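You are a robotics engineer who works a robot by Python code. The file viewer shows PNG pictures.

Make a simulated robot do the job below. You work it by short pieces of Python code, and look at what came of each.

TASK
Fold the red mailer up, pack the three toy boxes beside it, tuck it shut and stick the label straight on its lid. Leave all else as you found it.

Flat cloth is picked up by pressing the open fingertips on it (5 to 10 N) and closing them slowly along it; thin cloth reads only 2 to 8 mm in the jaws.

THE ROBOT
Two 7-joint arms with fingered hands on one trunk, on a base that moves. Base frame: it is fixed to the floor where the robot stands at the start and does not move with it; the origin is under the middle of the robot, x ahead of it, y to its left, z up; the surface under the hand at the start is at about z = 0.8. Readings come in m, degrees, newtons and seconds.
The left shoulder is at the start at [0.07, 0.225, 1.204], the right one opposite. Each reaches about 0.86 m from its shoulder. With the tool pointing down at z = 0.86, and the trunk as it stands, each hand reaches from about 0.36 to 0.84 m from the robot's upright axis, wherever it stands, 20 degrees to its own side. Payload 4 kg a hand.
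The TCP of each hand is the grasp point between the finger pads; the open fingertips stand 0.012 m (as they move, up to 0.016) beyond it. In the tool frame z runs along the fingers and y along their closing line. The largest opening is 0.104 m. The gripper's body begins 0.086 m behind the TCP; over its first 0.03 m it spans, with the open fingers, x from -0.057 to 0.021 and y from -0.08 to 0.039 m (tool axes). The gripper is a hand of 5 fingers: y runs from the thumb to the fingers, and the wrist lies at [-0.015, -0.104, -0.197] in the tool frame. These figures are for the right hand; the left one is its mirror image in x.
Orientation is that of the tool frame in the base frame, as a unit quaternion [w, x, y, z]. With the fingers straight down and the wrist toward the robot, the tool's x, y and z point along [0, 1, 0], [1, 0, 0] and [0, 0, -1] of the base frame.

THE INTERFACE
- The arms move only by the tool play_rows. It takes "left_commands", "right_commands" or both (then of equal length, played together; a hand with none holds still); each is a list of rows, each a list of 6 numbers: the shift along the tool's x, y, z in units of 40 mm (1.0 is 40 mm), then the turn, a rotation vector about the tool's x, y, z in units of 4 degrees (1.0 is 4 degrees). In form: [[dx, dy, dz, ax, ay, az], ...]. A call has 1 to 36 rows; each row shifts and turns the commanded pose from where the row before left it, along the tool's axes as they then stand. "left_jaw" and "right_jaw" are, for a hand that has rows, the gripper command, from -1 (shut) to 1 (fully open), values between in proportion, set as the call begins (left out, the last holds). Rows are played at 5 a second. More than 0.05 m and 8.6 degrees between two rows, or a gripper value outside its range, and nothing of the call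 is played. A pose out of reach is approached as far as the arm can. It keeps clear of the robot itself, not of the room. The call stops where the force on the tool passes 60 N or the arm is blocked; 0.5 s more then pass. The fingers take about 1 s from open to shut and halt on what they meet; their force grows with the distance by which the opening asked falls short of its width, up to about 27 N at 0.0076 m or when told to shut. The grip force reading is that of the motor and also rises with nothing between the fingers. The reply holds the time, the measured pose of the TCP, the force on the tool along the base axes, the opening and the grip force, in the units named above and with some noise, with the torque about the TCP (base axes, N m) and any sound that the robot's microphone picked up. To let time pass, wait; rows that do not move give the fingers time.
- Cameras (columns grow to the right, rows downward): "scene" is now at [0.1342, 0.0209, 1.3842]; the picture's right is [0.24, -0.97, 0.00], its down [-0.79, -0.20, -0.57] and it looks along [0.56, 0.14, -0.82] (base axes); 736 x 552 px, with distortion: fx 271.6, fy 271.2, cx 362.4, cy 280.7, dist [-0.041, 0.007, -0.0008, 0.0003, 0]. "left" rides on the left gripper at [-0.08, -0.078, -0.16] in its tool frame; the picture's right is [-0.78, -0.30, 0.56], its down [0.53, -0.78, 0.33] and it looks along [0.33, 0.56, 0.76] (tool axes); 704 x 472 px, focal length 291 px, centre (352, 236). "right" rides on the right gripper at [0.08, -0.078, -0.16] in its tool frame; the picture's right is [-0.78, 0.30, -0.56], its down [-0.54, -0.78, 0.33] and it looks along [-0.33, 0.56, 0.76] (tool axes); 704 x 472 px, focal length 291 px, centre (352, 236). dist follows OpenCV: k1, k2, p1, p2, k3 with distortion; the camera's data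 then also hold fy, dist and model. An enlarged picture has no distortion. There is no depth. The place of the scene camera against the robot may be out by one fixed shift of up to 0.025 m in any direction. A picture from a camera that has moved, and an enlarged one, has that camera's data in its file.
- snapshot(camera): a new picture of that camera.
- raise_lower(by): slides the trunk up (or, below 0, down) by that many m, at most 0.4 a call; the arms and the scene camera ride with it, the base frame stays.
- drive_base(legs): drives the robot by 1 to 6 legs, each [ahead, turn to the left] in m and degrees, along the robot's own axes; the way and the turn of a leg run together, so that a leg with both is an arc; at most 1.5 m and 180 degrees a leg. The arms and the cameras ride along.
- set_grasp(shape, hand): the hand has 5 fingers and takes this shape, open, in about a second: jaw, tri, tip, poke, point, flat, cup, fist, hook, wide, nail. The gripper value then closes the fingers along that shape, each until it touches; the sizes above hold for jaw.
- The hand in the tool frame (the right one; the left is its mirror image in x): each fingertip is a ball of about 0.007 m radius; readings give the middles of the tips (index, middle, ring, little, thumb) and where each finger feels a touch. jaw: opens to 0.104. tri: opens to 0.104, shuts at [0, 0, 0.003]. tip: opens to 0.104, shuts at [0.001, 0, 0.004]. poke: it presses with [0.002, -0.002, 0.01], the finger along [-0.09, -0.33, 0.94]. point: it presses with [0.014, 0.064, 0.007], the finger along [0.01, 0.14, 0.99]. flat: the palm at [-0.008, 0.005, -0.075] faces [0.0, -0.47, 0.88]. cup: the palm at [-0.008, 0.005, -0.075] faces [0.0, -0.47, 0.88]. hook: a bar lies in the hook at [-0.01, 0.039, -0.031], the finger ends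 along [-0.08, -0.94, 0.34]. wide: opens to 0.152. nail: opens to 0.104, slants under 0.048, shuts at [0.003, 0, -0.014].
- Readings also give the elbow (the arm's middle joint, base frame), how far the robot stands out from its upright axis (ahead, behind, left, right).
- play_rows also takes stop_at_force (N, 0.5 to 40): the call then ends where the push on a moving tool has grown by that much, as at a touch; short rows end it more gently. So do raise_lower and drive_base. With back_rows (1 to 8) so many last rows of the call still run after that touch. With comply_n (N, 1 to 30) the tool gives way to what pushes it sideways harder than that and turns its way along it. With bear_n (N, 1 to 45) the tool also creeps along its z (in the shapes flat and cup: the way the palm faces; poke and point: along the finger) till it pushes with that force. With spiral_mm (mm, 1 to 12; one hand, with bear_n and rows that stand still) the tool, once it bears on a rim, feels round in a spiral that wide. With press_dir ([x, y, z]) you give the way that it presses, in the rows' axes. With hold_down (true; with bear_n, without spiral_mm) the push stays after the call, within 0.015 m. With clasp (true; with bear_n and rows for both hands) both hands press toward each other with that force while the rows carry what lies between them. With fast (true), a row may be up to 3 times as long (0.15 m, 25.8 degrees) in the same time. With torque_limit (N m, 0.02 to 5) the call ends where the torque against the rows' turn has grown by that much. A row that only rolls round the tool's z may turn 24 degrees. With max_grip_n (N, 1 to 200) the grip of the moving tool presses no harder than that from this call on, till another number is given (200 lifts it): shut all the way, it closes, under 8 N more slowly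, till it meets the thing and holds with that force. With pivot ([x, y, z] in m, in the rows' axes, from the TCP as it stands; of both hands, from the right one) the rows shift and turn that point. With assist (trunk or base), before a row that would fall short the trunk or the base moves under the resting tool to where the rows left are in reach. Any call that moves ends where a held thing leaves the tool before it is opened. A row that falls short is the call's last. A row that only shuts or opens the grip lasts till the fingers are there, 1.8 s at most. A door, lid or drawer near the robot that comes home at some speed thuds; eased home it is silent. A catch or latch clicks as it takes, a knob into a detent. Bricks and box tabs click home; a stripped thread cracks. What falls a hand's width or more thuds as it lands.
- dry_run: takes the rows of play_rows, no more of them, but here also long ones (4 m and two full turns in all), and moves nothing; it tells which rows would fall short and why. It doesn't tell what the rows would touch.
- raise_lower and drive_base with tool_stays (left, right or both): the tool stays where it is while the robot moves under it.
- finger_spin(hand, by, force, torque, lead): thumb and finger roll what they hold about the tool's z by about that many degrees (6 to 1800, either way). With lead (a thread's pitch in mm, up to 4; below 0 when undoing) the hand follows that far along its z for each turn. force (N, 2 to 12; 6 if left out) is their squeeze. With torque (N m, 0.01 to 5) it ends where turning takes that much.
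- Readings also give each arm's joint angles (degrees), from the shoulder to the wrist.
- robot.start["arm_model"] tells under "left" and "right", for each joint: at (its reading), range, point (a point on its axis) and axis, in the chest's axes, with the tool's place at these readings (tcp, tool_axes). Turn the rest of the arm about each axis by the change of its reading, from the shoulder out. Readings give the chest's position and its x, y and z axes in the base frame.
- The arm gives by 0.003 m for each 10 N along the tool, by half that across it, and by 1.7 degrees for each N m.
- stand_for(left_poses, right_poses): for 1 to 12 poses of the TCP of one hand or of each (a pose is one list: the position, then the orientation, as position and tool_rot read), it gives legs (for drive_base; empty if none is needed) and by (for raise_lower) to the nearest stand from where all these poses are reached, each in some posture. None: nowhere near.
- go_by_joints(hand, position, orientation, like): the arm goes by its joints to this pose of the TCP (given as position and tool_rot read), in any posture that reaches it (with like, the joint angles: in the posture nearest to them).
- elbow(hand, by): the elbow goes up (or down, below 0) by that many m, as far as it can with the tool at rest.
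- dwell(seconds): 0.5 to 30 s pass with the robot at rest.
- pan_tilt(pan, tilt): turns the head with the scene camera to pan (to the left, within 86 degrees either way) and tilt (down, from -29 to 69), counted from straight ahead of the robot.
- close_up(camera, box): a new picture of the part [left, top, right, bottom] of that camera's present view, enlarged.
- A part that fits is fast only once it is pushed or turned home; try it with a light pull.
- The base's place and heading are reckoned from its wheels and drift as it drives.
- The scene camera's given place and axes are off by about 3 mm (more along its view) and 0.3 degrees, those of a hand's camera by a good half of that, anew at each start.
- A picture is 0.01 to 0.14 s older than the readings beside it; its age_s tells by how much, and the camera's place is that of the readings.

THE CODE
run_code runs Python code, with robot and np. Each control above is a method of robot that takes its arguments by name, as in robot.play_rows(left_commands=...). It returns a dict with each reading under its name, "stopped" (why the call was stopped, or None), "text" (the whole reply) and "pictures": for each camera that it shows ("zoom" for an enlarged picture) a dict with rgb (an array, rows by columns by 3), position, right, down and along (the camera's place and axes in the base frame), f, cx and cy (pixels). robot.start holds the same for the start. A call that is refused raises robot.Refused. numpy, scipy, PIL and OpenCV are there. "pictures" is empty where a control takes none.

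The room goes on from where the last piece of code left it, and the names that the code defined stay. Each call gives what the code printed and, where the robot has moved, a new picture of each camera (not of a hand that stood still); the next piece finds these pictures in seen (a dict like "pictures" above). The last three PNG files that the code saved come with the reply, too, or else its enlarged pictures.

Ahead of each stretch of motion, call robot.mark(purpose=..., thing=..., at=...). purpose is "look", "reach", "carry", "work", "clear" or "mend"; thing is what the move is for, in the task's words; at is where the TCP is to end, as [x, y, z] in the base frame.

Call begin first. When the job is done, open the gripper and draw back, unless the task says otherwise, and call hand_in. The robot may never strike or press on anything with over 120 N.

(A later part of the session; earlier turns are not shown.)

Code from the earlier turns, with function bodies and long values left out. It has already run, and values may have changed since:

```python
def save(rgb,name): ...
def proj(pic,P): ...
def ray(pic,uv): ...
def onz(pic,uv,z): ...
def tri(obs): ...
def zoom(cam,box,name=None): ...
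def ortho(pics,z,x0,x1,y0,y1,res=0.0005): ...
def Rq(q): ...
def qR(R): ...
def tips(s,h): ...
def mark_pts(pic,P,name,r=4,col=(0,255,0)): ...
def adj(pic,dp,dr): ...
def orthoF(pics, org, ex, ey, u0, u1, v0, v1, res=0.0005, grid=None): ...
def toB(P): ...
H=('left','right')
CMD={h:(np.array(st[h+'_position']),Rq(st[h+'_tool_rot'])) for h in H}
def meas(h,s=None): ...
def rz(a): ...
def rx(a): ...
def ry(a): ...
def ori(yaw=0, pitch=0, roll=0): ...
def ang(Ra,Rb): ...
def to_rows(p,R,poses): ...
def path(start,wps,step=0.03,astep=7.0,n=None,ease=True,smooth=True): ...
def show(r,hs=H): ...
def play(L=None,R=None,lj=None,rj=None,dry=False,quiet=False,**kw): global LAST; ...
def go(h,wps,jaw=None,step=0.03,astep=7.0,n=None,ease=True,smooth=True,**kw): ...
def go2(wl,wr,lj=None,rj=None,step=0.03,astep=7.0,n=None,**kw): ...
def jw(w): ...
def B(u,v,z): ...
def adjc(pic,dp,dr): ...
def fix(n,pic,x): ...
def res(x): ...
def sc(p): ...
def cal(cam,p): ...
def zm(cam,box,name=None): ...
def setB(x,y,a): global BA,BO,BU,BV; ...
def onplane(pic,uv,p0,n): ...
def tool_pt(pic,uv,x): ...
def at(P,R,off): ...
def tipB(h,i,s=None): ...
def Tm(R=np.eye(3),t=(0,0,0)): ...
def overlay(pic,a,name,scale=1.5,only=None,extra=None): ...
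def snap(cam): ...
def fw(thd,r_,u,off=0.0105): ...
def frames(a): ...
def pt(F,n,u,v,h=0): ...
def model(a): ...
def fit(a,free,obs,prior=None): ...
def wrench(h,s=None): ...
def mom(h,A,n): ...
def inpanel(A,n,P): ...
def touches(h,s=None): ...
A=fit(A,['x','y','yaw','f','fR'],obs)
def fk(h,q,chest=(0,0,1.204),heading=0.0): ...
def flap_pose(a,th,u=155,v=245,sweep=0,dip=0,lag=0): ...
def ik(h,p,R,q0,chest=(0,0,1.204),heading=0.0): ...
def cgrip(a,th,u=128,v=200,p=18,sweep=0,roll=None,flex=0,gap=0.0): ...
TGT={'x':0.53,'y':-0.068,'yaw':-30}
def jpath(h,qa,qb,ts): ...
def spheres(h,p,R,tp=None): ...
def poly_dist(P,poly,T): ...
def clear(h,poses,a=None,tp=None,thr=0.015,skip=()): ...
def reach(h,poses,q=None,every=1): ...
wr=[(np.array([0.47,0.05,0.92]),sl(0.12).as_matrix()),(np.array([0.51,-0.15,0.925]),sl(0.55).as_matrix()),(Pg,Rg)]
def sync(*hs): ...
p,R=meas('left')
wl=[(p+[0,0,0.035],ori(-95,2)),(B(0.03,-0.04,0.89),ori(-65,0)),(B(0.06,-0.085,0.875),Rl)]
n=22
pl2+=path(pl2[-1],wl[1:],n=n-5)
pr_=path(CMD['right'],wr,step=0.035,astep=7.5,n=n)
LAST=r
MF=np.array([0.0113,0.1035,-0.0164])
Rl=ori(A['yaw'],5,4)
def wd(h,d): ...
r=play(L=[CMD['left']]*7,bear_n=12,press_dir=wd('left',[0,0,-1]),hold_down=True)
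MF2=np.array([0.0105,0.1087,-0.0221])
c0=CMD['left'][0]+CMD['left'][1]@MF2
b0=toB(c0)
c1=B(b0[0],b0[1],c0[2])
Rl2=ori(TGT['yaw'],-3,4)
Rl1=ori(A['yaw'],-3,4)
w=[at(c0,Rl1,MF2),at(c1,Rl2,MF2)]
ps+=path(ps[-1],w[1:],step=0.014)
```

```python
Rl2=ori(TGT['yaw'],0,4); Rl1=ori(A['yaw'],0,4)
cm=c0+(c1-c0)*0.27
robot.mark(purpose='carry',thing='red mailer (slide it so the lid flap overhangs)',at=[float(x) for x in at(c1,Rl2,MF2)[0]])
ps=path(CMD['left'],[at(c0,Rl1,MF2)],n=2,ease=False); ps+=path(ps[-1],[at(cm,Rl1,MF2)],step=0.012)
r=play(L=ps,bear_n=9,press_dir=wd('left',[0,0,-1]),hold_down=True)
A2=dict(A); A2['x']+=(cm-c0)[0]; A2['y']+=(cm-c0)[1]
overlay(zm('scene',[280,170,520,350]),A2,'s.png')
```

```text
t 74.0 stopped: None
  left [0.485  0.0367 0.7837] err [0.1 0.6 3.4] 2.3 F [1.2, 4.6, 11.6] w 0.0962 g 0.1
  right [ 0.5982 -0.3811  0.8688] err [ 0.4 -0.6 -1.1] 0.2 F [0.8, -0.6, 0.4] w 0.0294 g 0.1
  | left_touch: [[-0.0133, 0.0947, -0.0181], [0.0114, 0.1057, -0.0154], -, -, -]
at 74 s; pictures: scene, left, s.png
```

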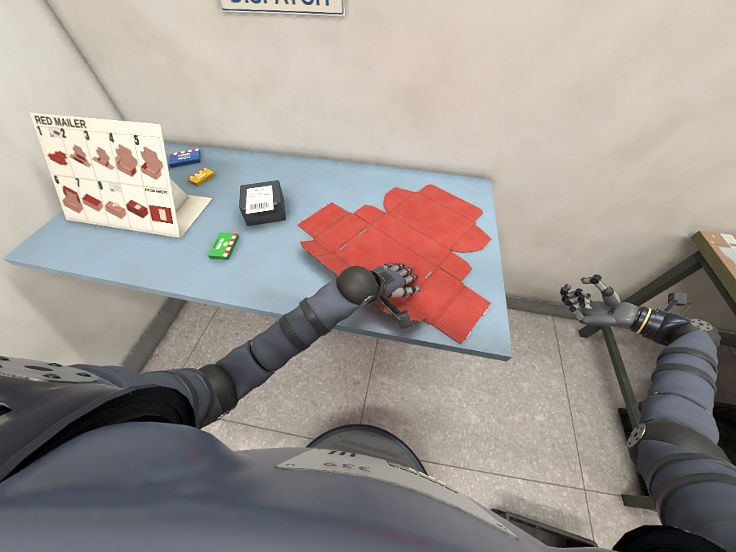

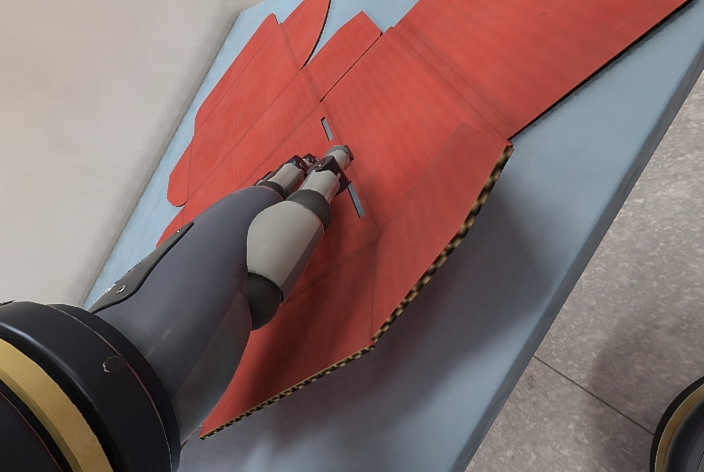

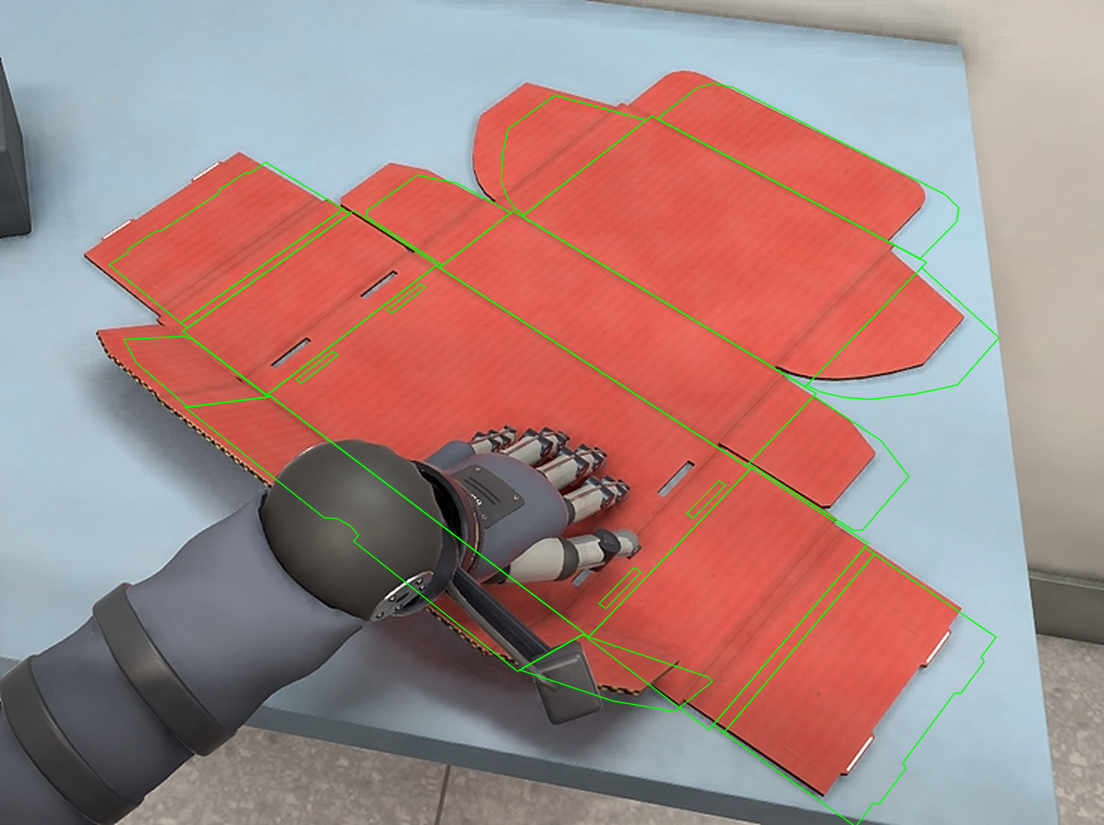

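```python
ps_=zm('scene',[280,170,520,350])
obs=[(ps_,1.5,uv,sp) for uv,sp in [((527,82),('dL',-184,281)),((963,317),('dR',184,281)),((874,455),('bR',198,139)),((961,608),('iR',287.5,73.5)),((291,351),('base',-119.6,-42)),((379,283),('base',-119.6,42)),((676,478),('base',119.6,42)),((239,152),('iL',-287.5,73.5)),((85,254),('iL',-287.5,-73.5)),((824,793),('iR',287.5,-73.5))]]
A=fit(A2,['x','y','yaw'],obs)
print([inpanel(A,'base',t) for t in tips(LAST,'left')],LAST['left_fingertips'])
```

```text
{'x': 0.6084, 'y': 0.0723, 'z': 0.803, 'yaw': -28.6, 'f': 35.1, 'fR': 19.9, 'tx': 0, 'ty': 0, 'b': 0, 'oR': 0}
[0.9 0.9 1.7 0.2 0.6 0.5 0.6 0.7 0.6 1.2]
[array([104.8,   2.4,   7.4]), array([80.8, 13.8,  5.6]), array([59.2,  5.5, 10.5]), array([ 38.4, -19.2,  21.6]), array([133.9, -37. ,  26.5])] [[-0.0129, 0.0946, -0.024], [0.0109, 0.106, -0.0202], [0.0328, 0.0979, -0.0239], [0.0544, 0.0736, -0.0345], [-0.0405, 0.056, -0.0466]]
at 74 s; pictures: 091_zoom.png
```

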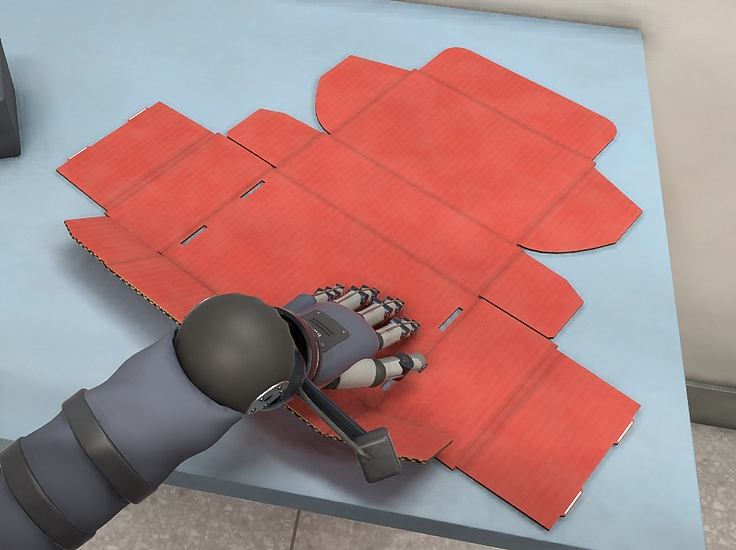

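```python
dd=np.array([TGT['x']-A['x'],TGT['y']-A['y'],0]); print(dd)
d1=dd*0.5
p0,R0=CMD['left']
ps=path(CMD['left'],[(p0+d1,R0)],step=0.011)
r=play(L=ps,bear_n=11,press_dir=wd('left',[0,0,-1]),hold_down=True)
A2=dict(A); A2['x']+=d1[0]; A2['y']+=d1[1]
ps_=zm('scene',[290,180,550,370]); overlay(ps_,A2,'s.png')
```

```text
[-0.0784 -0.1403  0.    ]
t 76.3 stopped: None
  left [ 0.447  -0.0331  0.7835] err [0.  0.5 3.6] 2.3 F [0.8, 4.0, 12.2] w 0.0962 g 0.0
  right [ 0.5983 -0.381   0.8688] err [ 0.5 -0.5 -1.1] 0.2 F [-0.2, 0.3, 0.3] w 0.0294 g 0.1
  | left_touch: [-, [0.011, 0.1054, -0.0154], -, -, -]
at 76 s; pictures: scene, left, s.png
```

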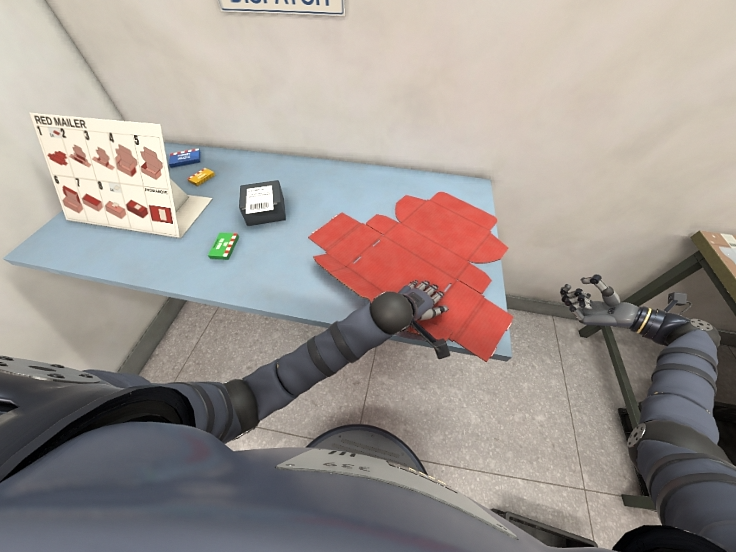

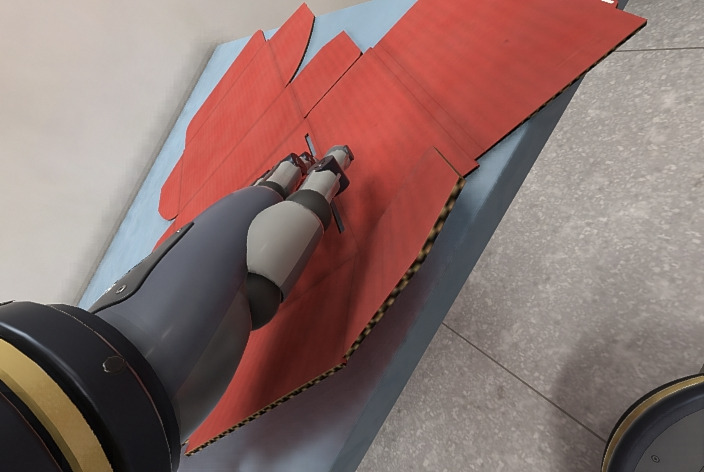

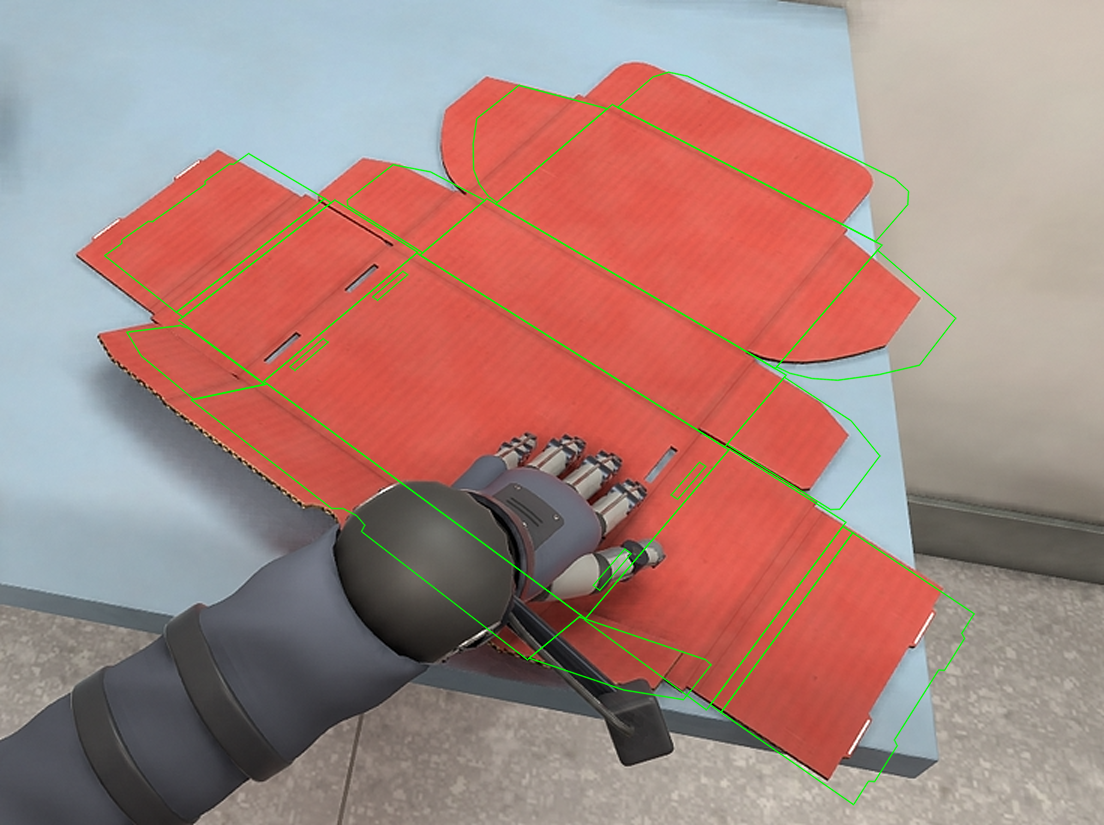

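```python
obs=[(ps_,1.5,uv,sp) for uv,sp in [((487,77),('dL',-184,281)),((919,298),('dR',184,281)),((847,435),('bR',198,139)),((942,590),('iR',287.5,73.5)),((282,347),('base',-119.6,-42)),((361,277),('base',-119.6,42)),((662,464),('base',119.6,42)),((218,150),('iL',-287.5,73.5)),((77,255),('iL',-287.5,-73.5)),((829,778),('iR',287.5,-73.5))]]
A=fit(A2,['x','y','yaw'],obs)
print([inpanel(A,'base',t) for t in tips(LAST,'left')])
dd=np.array([TGT['x']-A['x'],TGT['y']-0.004-A['y'],0]); print(dd)
p0,R0=CMD['left']; cc=p0+R0@MF2
R1=rz(TGT['yaw']-A['yaw']-1)@R0
ps=[CMD['left']]*5+path(CMD['left'],[at(cc+dd,R1,MF2)],step=0.009)
r=play(L=ps,bear_n=11,press_dir=wd('left',[0,0,-1]),hold_down=True)
A2=dict(A); A2['x']+=dd[0]; A2['y']+=dd[1]
ps_=zm('scene',[310,190,570,390]); overlay(ps_,A2,'s.png')
```

```text
{'x': 0.5736, 'y': 0.0199, 'z': 0.803, 'yaw': -27.0, 'f': 35.1, 'fR': 19.9, 'tx': 0, 'ty': 0, 'b': 0, 'oR': 0}
[0.8 0.6 0.7 1.4 0.5 0.8 0.9 0.3 0.9 0.7]
[array([119.1,   6. ,   8.5]), array([98.4, 16.4,  3.9]), array([76.4,  8.9, 10.3]), array([ 54.8, -15.2,  21.3]), array([149.7, -35.9,  26.5])]
[-0.0436 -0.0919  0.    ]
t 80.2 stopped: None
  left [ 0.4062 -0.1188  0.7824] err [0.  0.6 3.3] 2.6 F [1.0, 4.7, 11.2] w 0.0962 g 0.1
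  right [ 0.5993 -0.3807  0.8692] err [ 1.5 -0.2 -0.7] 0.2 F [-0.5, -0.4, 0.5] w 0.0294 g 0.0
  | left_touch: [-, [0.0104, 0.1049, -0.0152], -, -, -]
at 80 s; pictures: scene, left, s.png
```

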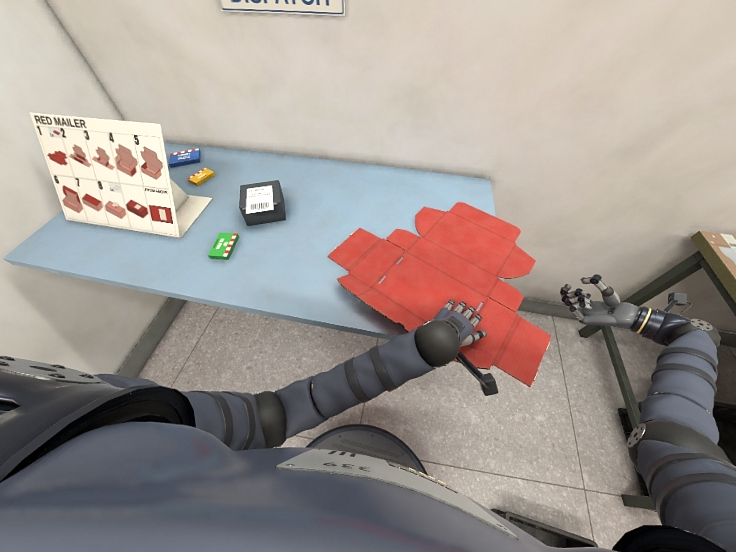

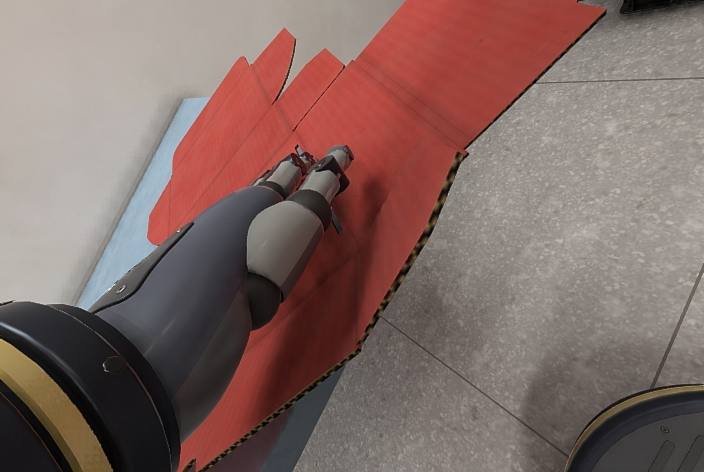

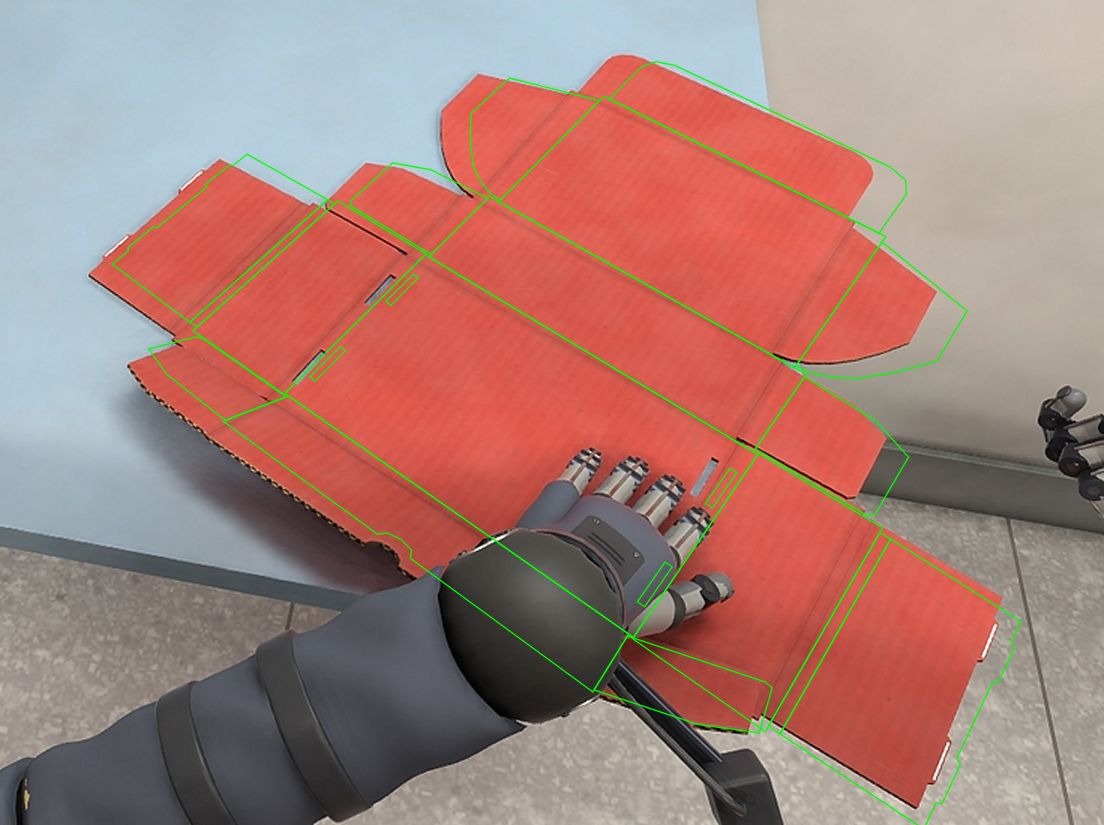

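```python
obs=[(ps_,1.5,uv,sp) for uv,sp in [((478,74),('dL',-184,281)),((935,292),('dR',184,281)),((885,438),('bR',198,139)),((1002,599),('iR',287.5,73.5)),((309,367),('base',-119.6,-42)),((380,290),('base',-119.6,42)),((705,477),('base',119.6,42)),((220,159),('iL',-287.5,73.5)),((89,274),('iL',-287.5,-73.5)),((918,806),('iR',287.5,-73.5))]]
A=fit(A2,['x','y','yaw'],obs); setB(A['x'],A['y'],A['yaw'])
print([inpanel(A,'base',t) for t in tips(LAST,'left')])
F=frames(A)
for v in(160,185,200,225,260):
    us=np.arange(80,220); e=[u for u in us if pt(F,'lid',u,v)[1]<-0.2584+(pt(F,'lid',u,v)[0]-0.404)*0.0242][0]; print(v,'table edge at u',e)
r=robot.set_grasp(shape='jaw',hand='right'); LAST=r
q=LAST['right_joint angles']
for th,ro,u in[(0,0,215),(0,0,150),(30,30,140),(60,60,135),(90,85,135),(125,105,135)]:
    P,R=cgrip(A,th,u=u,roll=ro,flex=12 if th else 0); q,e,ea,pts=ik('right',P,R,q); print(th,round(e*1000),round(ea),np.round(q))
```

```text
{'x': 0.5299, 'y': -0.0617, 'z': 0.803, 'yaw': -24.4, 'f': 35.1, 'fR': 19.9, 'tx': 0, 'ty': 0, 'b': 0, 'oR': 0}
[0.3 0.9 0.8 1.2 0.2 0.3 0.6 0.5 0.5 1.1]
[array([127.9,   3.5,   7.6]), array([106.3,  16.2,   3.3]), array([85.8, 11.1,  9.4]), array([61.8, -8.3, 22. ]), array([153.8, -41.5,  25.5])]
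160 table edge at u 138
185 table edge at u 126
200 table edge at u 119
225 table edge at u 107
260 table edge at u 90
0 12 2 [ 49.  29.  11.   7.  79. -88.  61.]
0 7 1 [ 51.  24.   4.   7.  85. -83.  62.]
30 0 0 [ 26.  25.   4.  58.  94. -73.  62.]
60 0 0 [ 13.  22.  11.  82.  94. -65.  43.]
90 0 0 [  1.  16.  16.  96.  97. -62.  18.]
125 0 0 [-10.  10.  18. 101. 106. -63. -12.]
at 81 s; pictures: scene, right
```

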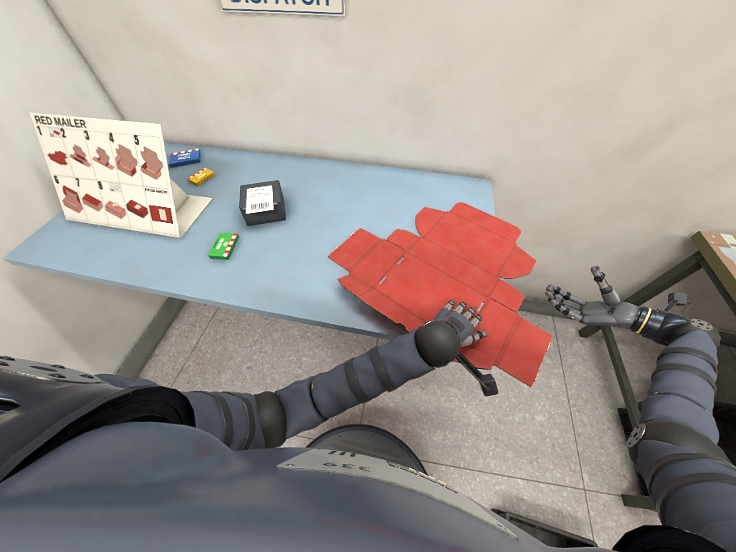

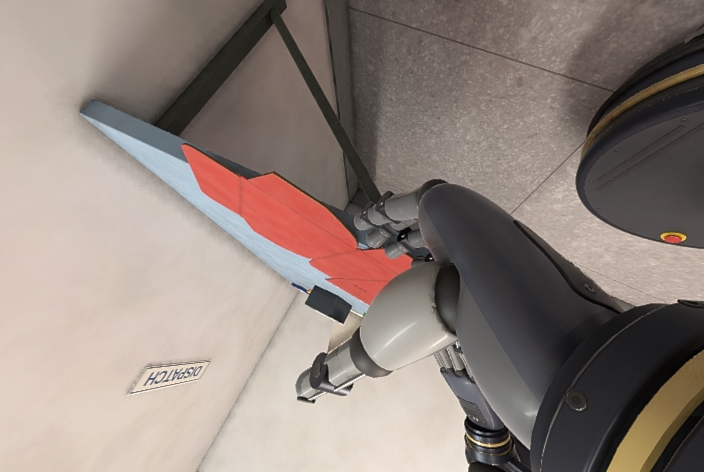

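```python
TJ=lambda w:[[0.006,w/2+0.007,0.003],[-0.011,w/2+0.007,0.004],[-0.028,w/2+0.008,0],[-0.043,w/2+0.008,-0.016],[0,-w/2-0.008,0.002]]
def arc_pose(th,flex=10):
    k=min(1,th/90)
    return cgrip(A,th,u=137,v=203,p=10+8*k,sweep=13*(1-k),roll=min(th,0.75*th+12),flex=flex*min(1,th/25))
app=[cgrip(A,0,u=215,v=203,p=10,sweep=13,gap=0.012),cgrip(A,0,u=137,v=203,p=10,sweep=13,gap=0.006)]
ths=[0,10,20,30,45,60,75,90,105,120]
arc=[arc_pose(t) for t in ths]
q=reach('right',app+arc)
AA=[dict(A)]*2+[dict(A,b=t,lid=10*min(1,t/25)) for t in ths]
clear('right',app+arc,AA,tp=TJ(0.045),thr=0.012)
clear('left',[meas('left')]*2,[dict(A,b=120,lid=12),dict(A,b=130,lid=14)],thr=0.025,skip=['thb']+['tip%d'%i for i in range(5)])
pa=path(CMD['right'],app,step=0.015); clear('right',pa,A,tp=TJ(0.045),thr=0.012)
play(R=pa+arc[1:4],dry=True)
```

```text
0:0/0[ 29  27   9  43  84 -75  84]
1:0/0[ 30  23   2  48  83 -67  91]
2:0/0[ 29  24   0  50  85 -67  93]
3:0/0[ 26  24   1  57  87 -64  86]
4:0/0[ 22  24   3  64  89 -62  79]
5:0/0[ 19  24   5  70  90 -61  71]
6:0/0[ 15  22   9  77  92 -60  58]
7:0/0[ 11  21  12  84  93 -61  47]
8:0/0[  6  19  14  91  95 -61  37]
9:0/0[  1  17  15  96  96 -61  25]
10:0/0[ -4  14  17 100 100 -61  10]
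11:0/0[ -8  11  18 101 104 -62  -7]
11:0/0[ -9  11  17 101 105 -61  -7]
right clear: {'tip0/dR': (-1, 2), 'tip1/table': (10, 1), 'tip1/dR': (-1, 2), 'tip2/table': (2, 1), 'tip2/dR': (-6, 11), 'tip3/table': (6, 1), 'tip3/dR': (-3, 11), 'tip3/bR': (9, 11)}
left clear: {'wrist/tuck': (0, 1), 'flange/tuck': (14, 1)}
right clear: {'tip0/dR': (5, 11), 'tip1/dR': (5, 11), 'tip2/dR': (7, 11), 'tip2/table': (2, 11), 'tip1/table': (10, 11), 'tip3/table': (6, 11), 'tip3/dR': (10, 11)}
every row is in reach
right fingertips at the last pose, as now bent (base frame): [[0.675, -0.276, 0.849], [0.663, -0.266, 0.84], [0.65, -0.261, 0.833], [0.629, -0.27, 0.822], [0.604, -0.272, 0.943]]
at 81 s; pictures: scene, right
```

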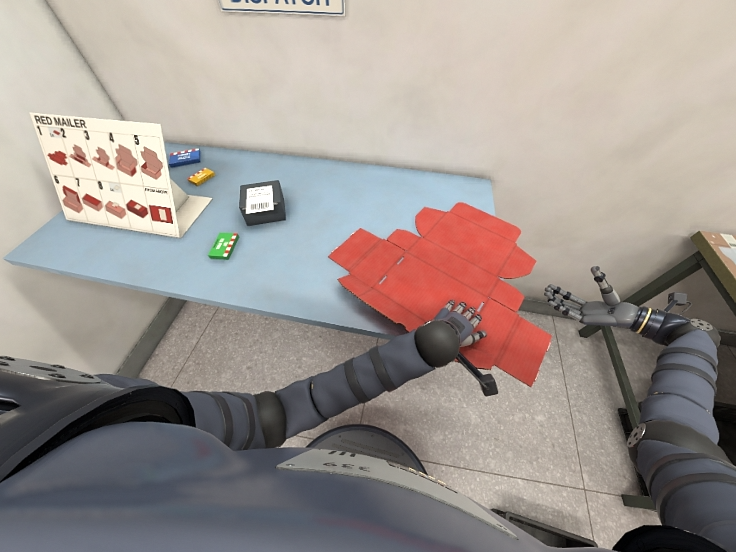

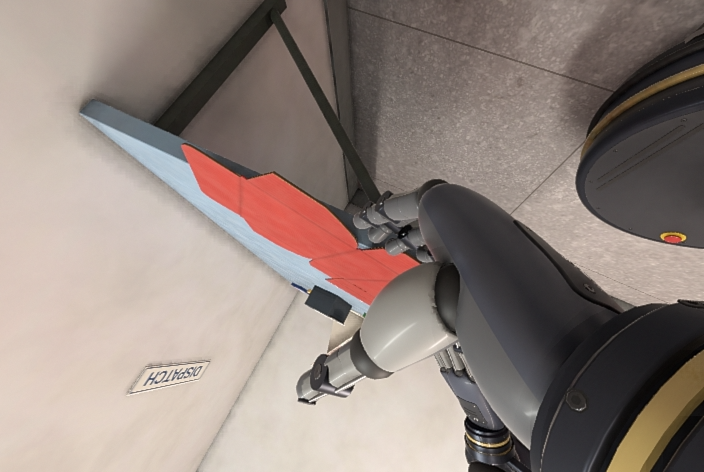

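```python
robot.mark(purpose='work',thing='red mailer (hold its base down)',at=[float(x) for x in meas('left')[0]])
r=play(L=[CMD['left']]*6,bear_n=17,press_dir=wd('left',[0,0,-1]),hold_down=True)
robot.mark(purpose='reach',thing='lid and back wall of the red mailer',at=[float(x) for x in app[-1][0]])
r=play(R=pa,rj=jw(0.045))
print([inpanel(A,'lid',t) for t in tips(r,'right')],r['right_fingertips'])
```

```text
t 83.0 stopped: None
  left [ 0.4058 -0.1198  0.7787] err [-0.3  0.7  4.7] 3.5 F [-1.0, 4.8, 15.7] w 0.0 g 0.0
  right [ 0.5982 -0.3804  0.8684] err [ 0.4  0.1 -1.5] 0.4 F [0.4, -0.8, 1.2] w 0.1022 g 0.1
  | left_mean force: [-0.22, 3.88, 13.57]
  | left_touch: [[-0.012, 0.0964, -0.0183], [0.0096, 0.1073, -0.0172], -, -, -]
  | right_mean force: [-0.06, -0.14, 0.07]
t 86.5 stopped: None
  left [ 0.4053 -0.1204  0.7797] err [-0.8  0.1  5.7] 4.0 F [-0.2, 4.2, 17.5] w 0.0961 g 0.0
  right [ 0.6658 -0.2869  0.8155] err [ 1.1 -0.5  0.2] 0.5 F [-0.1, -0.2, -0.6] w 0.0443 g 0.2
  | left_touch: [-, [0.0105, 0.1055, -0.0159], -, -, -]
[array([140.8, 224.8, -15.2]), array([137.4, 207.8, -16.3]), array([136.8, 191.1, -18.1]), array([145. , 174.5, -21.4]), array([151.1, 216.6,  42.5])] [[0.0059, 0.029, 0.0045], [-0.0114, 0.03, 0.0039], [-0.0278, 0.0312, 0.0005], [-0.0422, 0.0323, -0.0116], [0.0003, -0.0299, 0.0034]]
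at 87 s; pictures: scene, right, left
```

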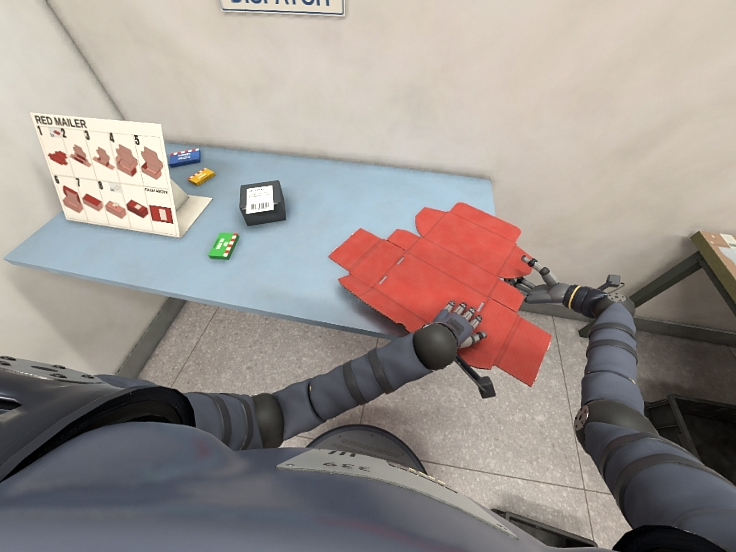

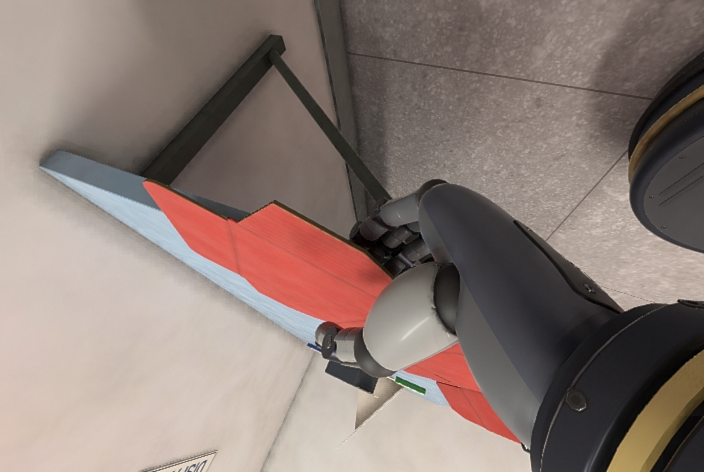

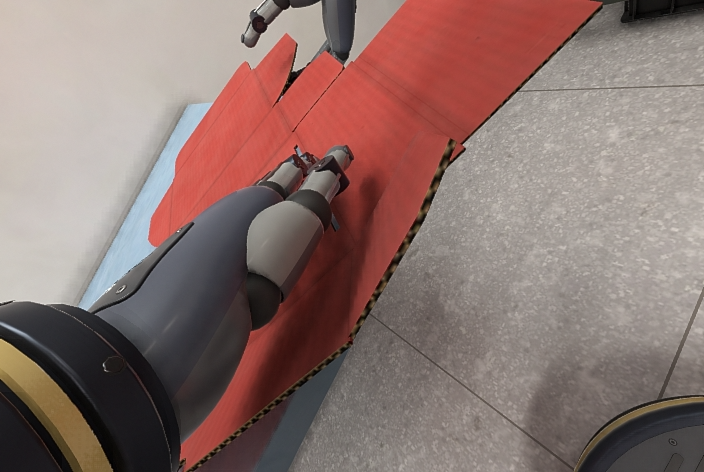

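```python
robot.mark(purpose='work',thing='back wall of the red mailer (fold it up)',at=[float(x) for x in arc_pose(120)[0]])
ps=path(CMD['right'],[arc_pose(t) for t in(0,10,20,30,42,55)],step=0.011,astep=4); ps+=[ps[-1]]*3
r=play(R=ps)
A2=dict(A,b=55,lid=10)
print(mom('right',A2,'b'),[None if t is None else inpanel(A2,'lid',t) for t in touches('right')])
ps_=zm('scene',[310,170,570,390]); overlay(ps_,A2,'s.png'); pl_=snap('left'); overlay(pl_,A2,'l.png')
```

```text
t 90.8 stopped: None
  left [ 0.4058 -0.1208  0.78  ] err [-0.3 -0.3  6. ] 3.9 F [-0.3, 2.3, 16.8] w 0.0961 g 0.1
  right [ 0.5939 -0.2565  0.9288] err [-0.1 -2.2 -1.9] 0.1 F [1.6, -1.5, -1.2] w 0.0438 g 0.0
  | left_mean force: [0.65, 3.44, 16.96]
  | left_touch: [-, [0.0098, 0.1057, -0.0152], -, -, -]
  | right_mean force: [2.0, -1.45, -0.61]
  | right_touch: [-, [-0.012, 0.0242, 0.0062], [-0.0282, 0.0247, 0.0027], -, -]
-0.2830296415826951 [None, array([137.7, 204.4,  -6.5]), array([139.5, 188.1,  -4.5]), None, None]
at 91 s; pictures: scene, right, s.png, l.png
```

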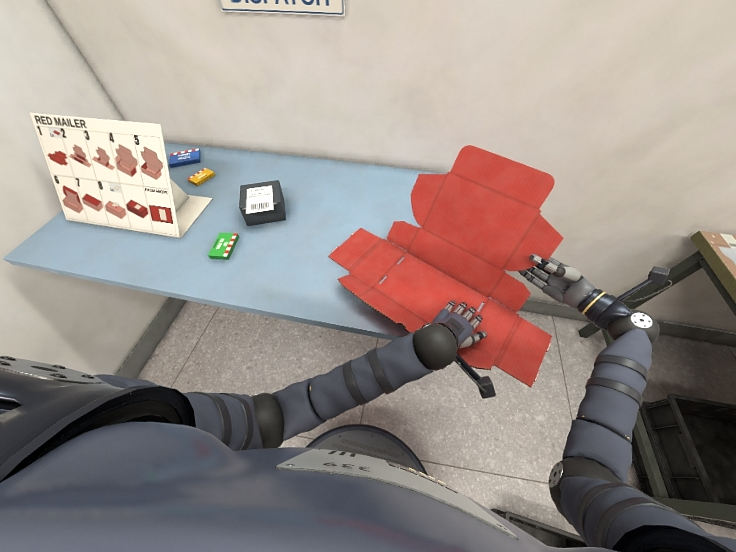

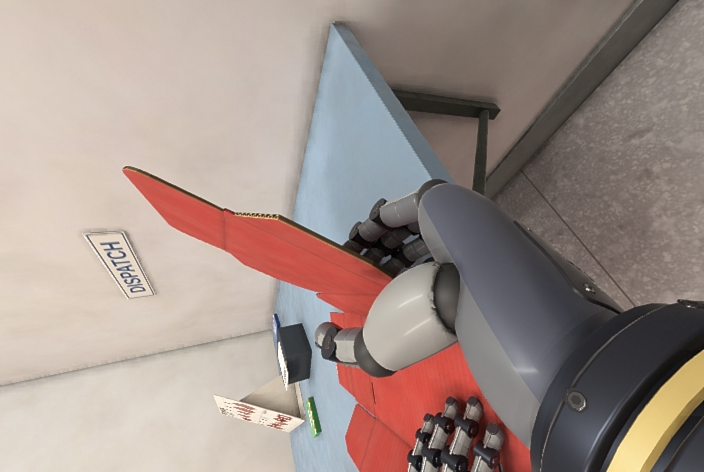

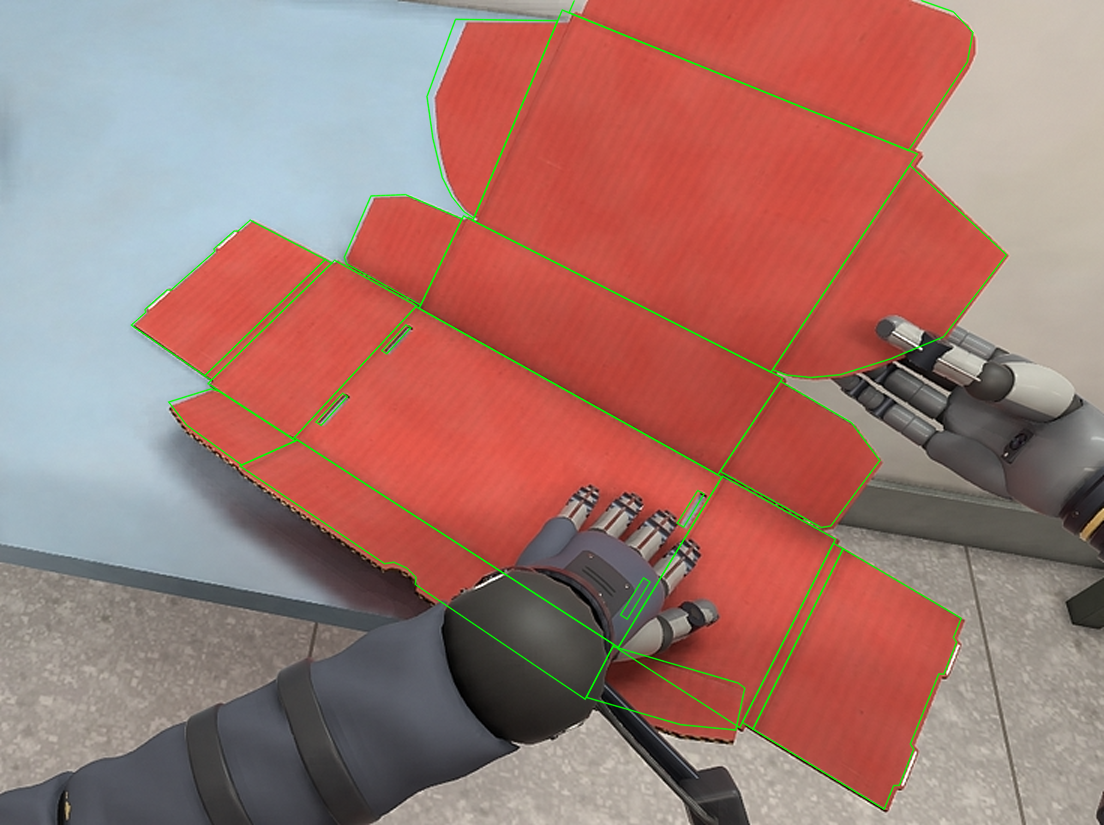

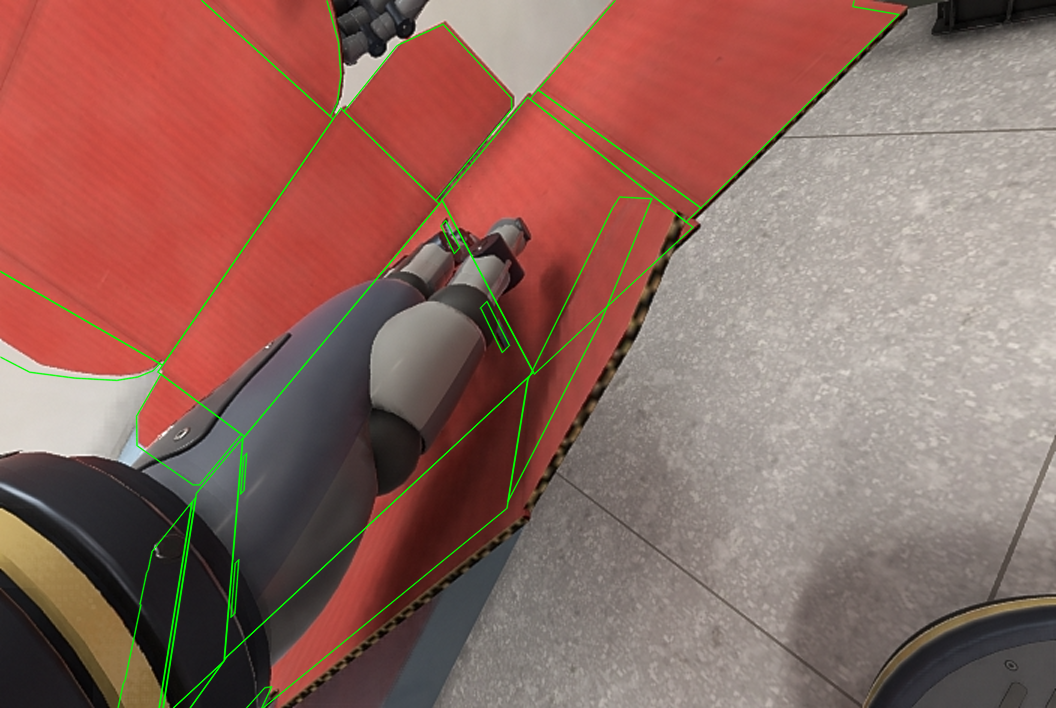

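```python
ps=path(CMD['right'],[arc_pose(t) for t in(65,78,90,100,111,122)],step=0.011,astep=4); ps+=[ps[-1]]*3
r=play(R=ps)
A2=dict(A,b=122,lid=10)
print(mom('right',A2,'b'),[None if t is None else inpanel(A2,'lid',t) for t in touches('right')])
ps_=zm('scene',[310,170,570,390]); overlay(ps_,A2,'s.png'); pl_=snap('left'); overlay(pl_,A2,'l.png'); pr=snap('right'); overlay(pr,A2,'r.png')
```

```text
t 95.1 stopped: None
  left [ 0.4053 -0.1207  0.7799] err [-0.8 -0.2  5.9] 3.8 F [1.3, 1.5, 17.0] w 0.0961 g 0.0
  right [ 0.4549 -0.1933  0.9148] err [-1.1 -1.8 -0.5] 0.6 F [1.2, 0.0, 1.3] w 0.0436 g 0.0
  | left_mean force: [0.38, 2.81, 16.94]
  | left_touch: [-, [0.0103, 0.1065, -0.0163], -, -, -]
  | right_mean force: [0.77, -0.45, 1.67]
  | right_touch: [-, -, [-0.0301, 0.0245, 0.0025], -, -]
-0.18145193397637668 [None, None, array([140.7, 188.3,   2.2]), None, None]
at 95 s; pictures: scene, right, s.png, l.png, r.png
```

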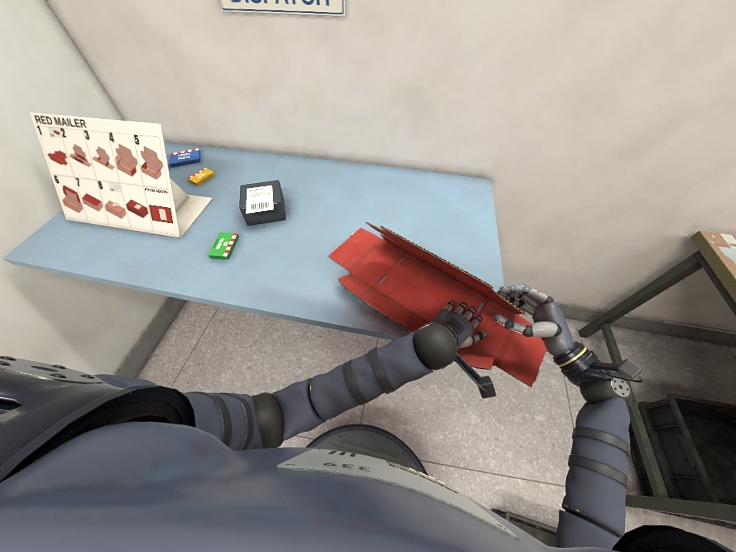

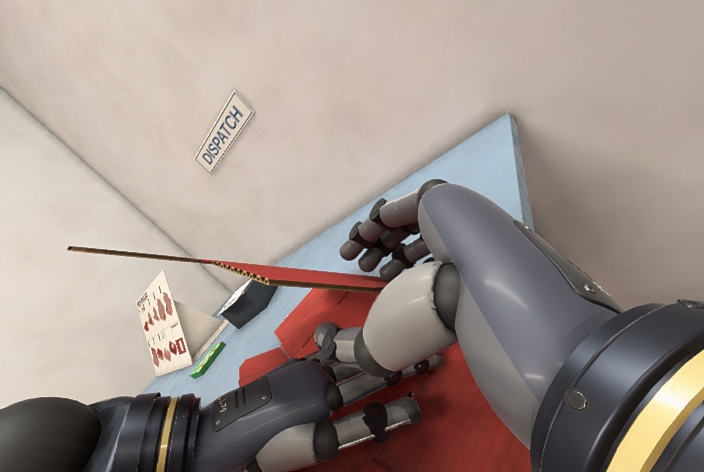

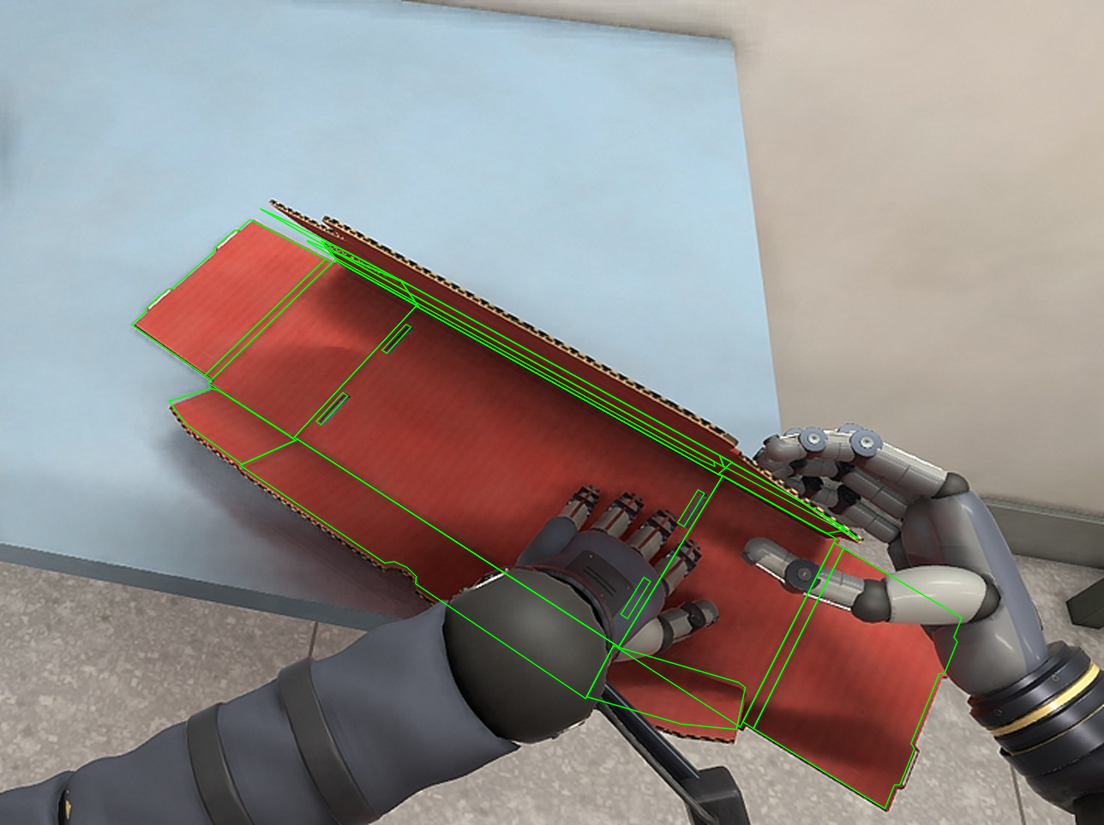

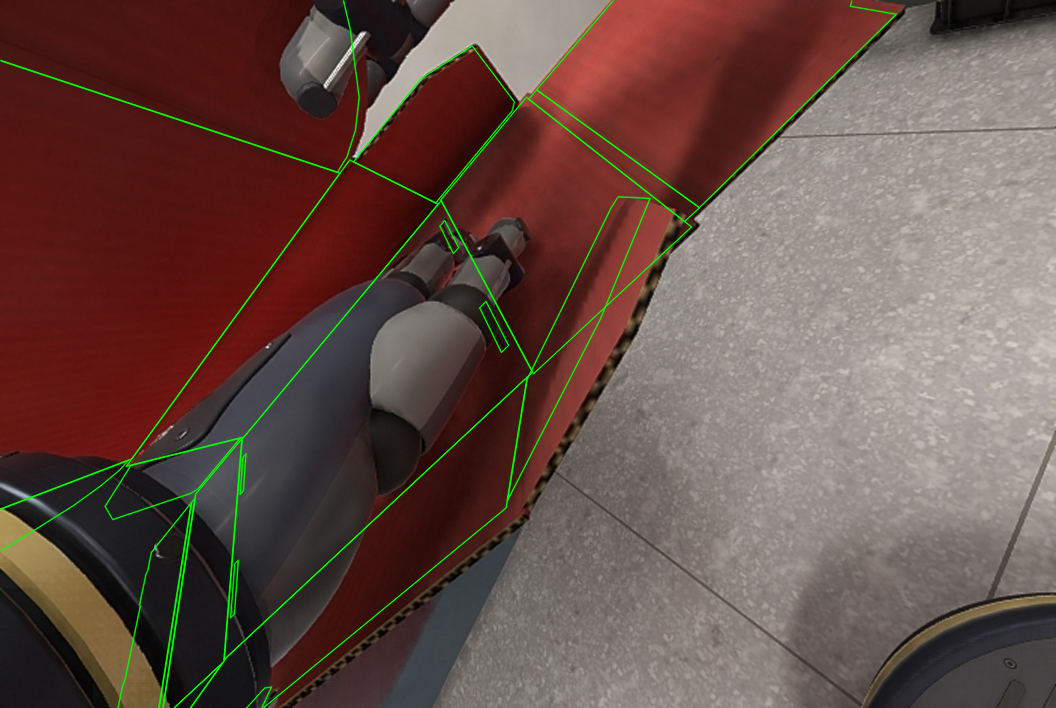

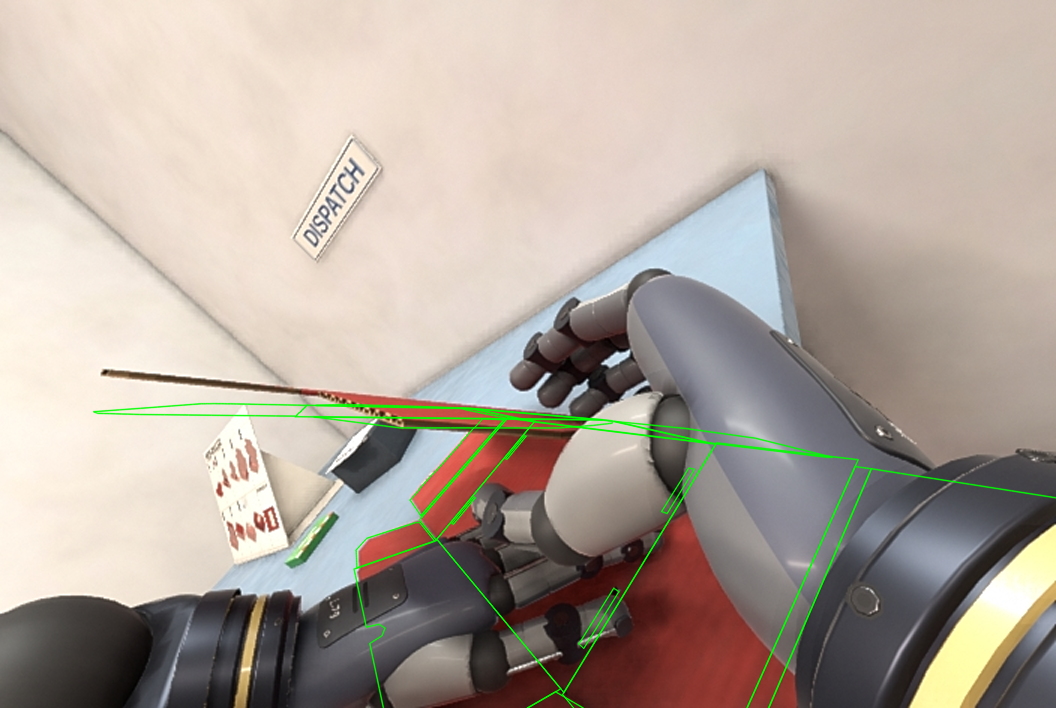

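```python
ps=path(CMD['right'],[arc_pose(126)],n=2,ease=False); ps+=[ps[-1]]*1
ps+=path(ps[-1],[arc_pose(t) for t in(115,103,92)]+[cgrip(A,84,u=140,v=203,p=18,roll=80,flex=0,gap=0.002)],step=0.014,astep=5); ps+=[ps[-1]]*3
r=play(R=ps)
A2=dict(A,b=90,lid=0)
print(mom('right',A2,'b'),[None if t is None else inpanel(A2,'lid',t) for t in touches('right')])
ps_=zm('scene',[310,140,590,390]); overlay(ps_,A2,'s.png'); pl_=snap('left'); overlay(pl_,A2,'l.png'); pr=snap('right'); overlay(pr,A2,'r.png')
```

```text
t 98.7 stopped: None
  left [ 0.4055 -0.1209  0.7801] err [-0.6 -0.4  6.1] 3.9 F [0.6, 1.9, 16.1] w 0.0961 g 0.1
  right [ 0.5394 -0.2339  0.9421] err [-0.6 -1.  -1.9] 0.5 F [0.2, -0.3, -0.5] w 0.0435 g 0.0
  | left_mean force: [0.68, 2.41, 16.93]
  | left_touch: [-, [0.0098, 0.106, -0.015], -, -, -]
  | right_mean force: [0.38, -0.08, -0.51]
-0.058136319198366614 [None, None, None, None, None]
at 99 s; pictures: scene, right, s.png, l.png, r.png
```

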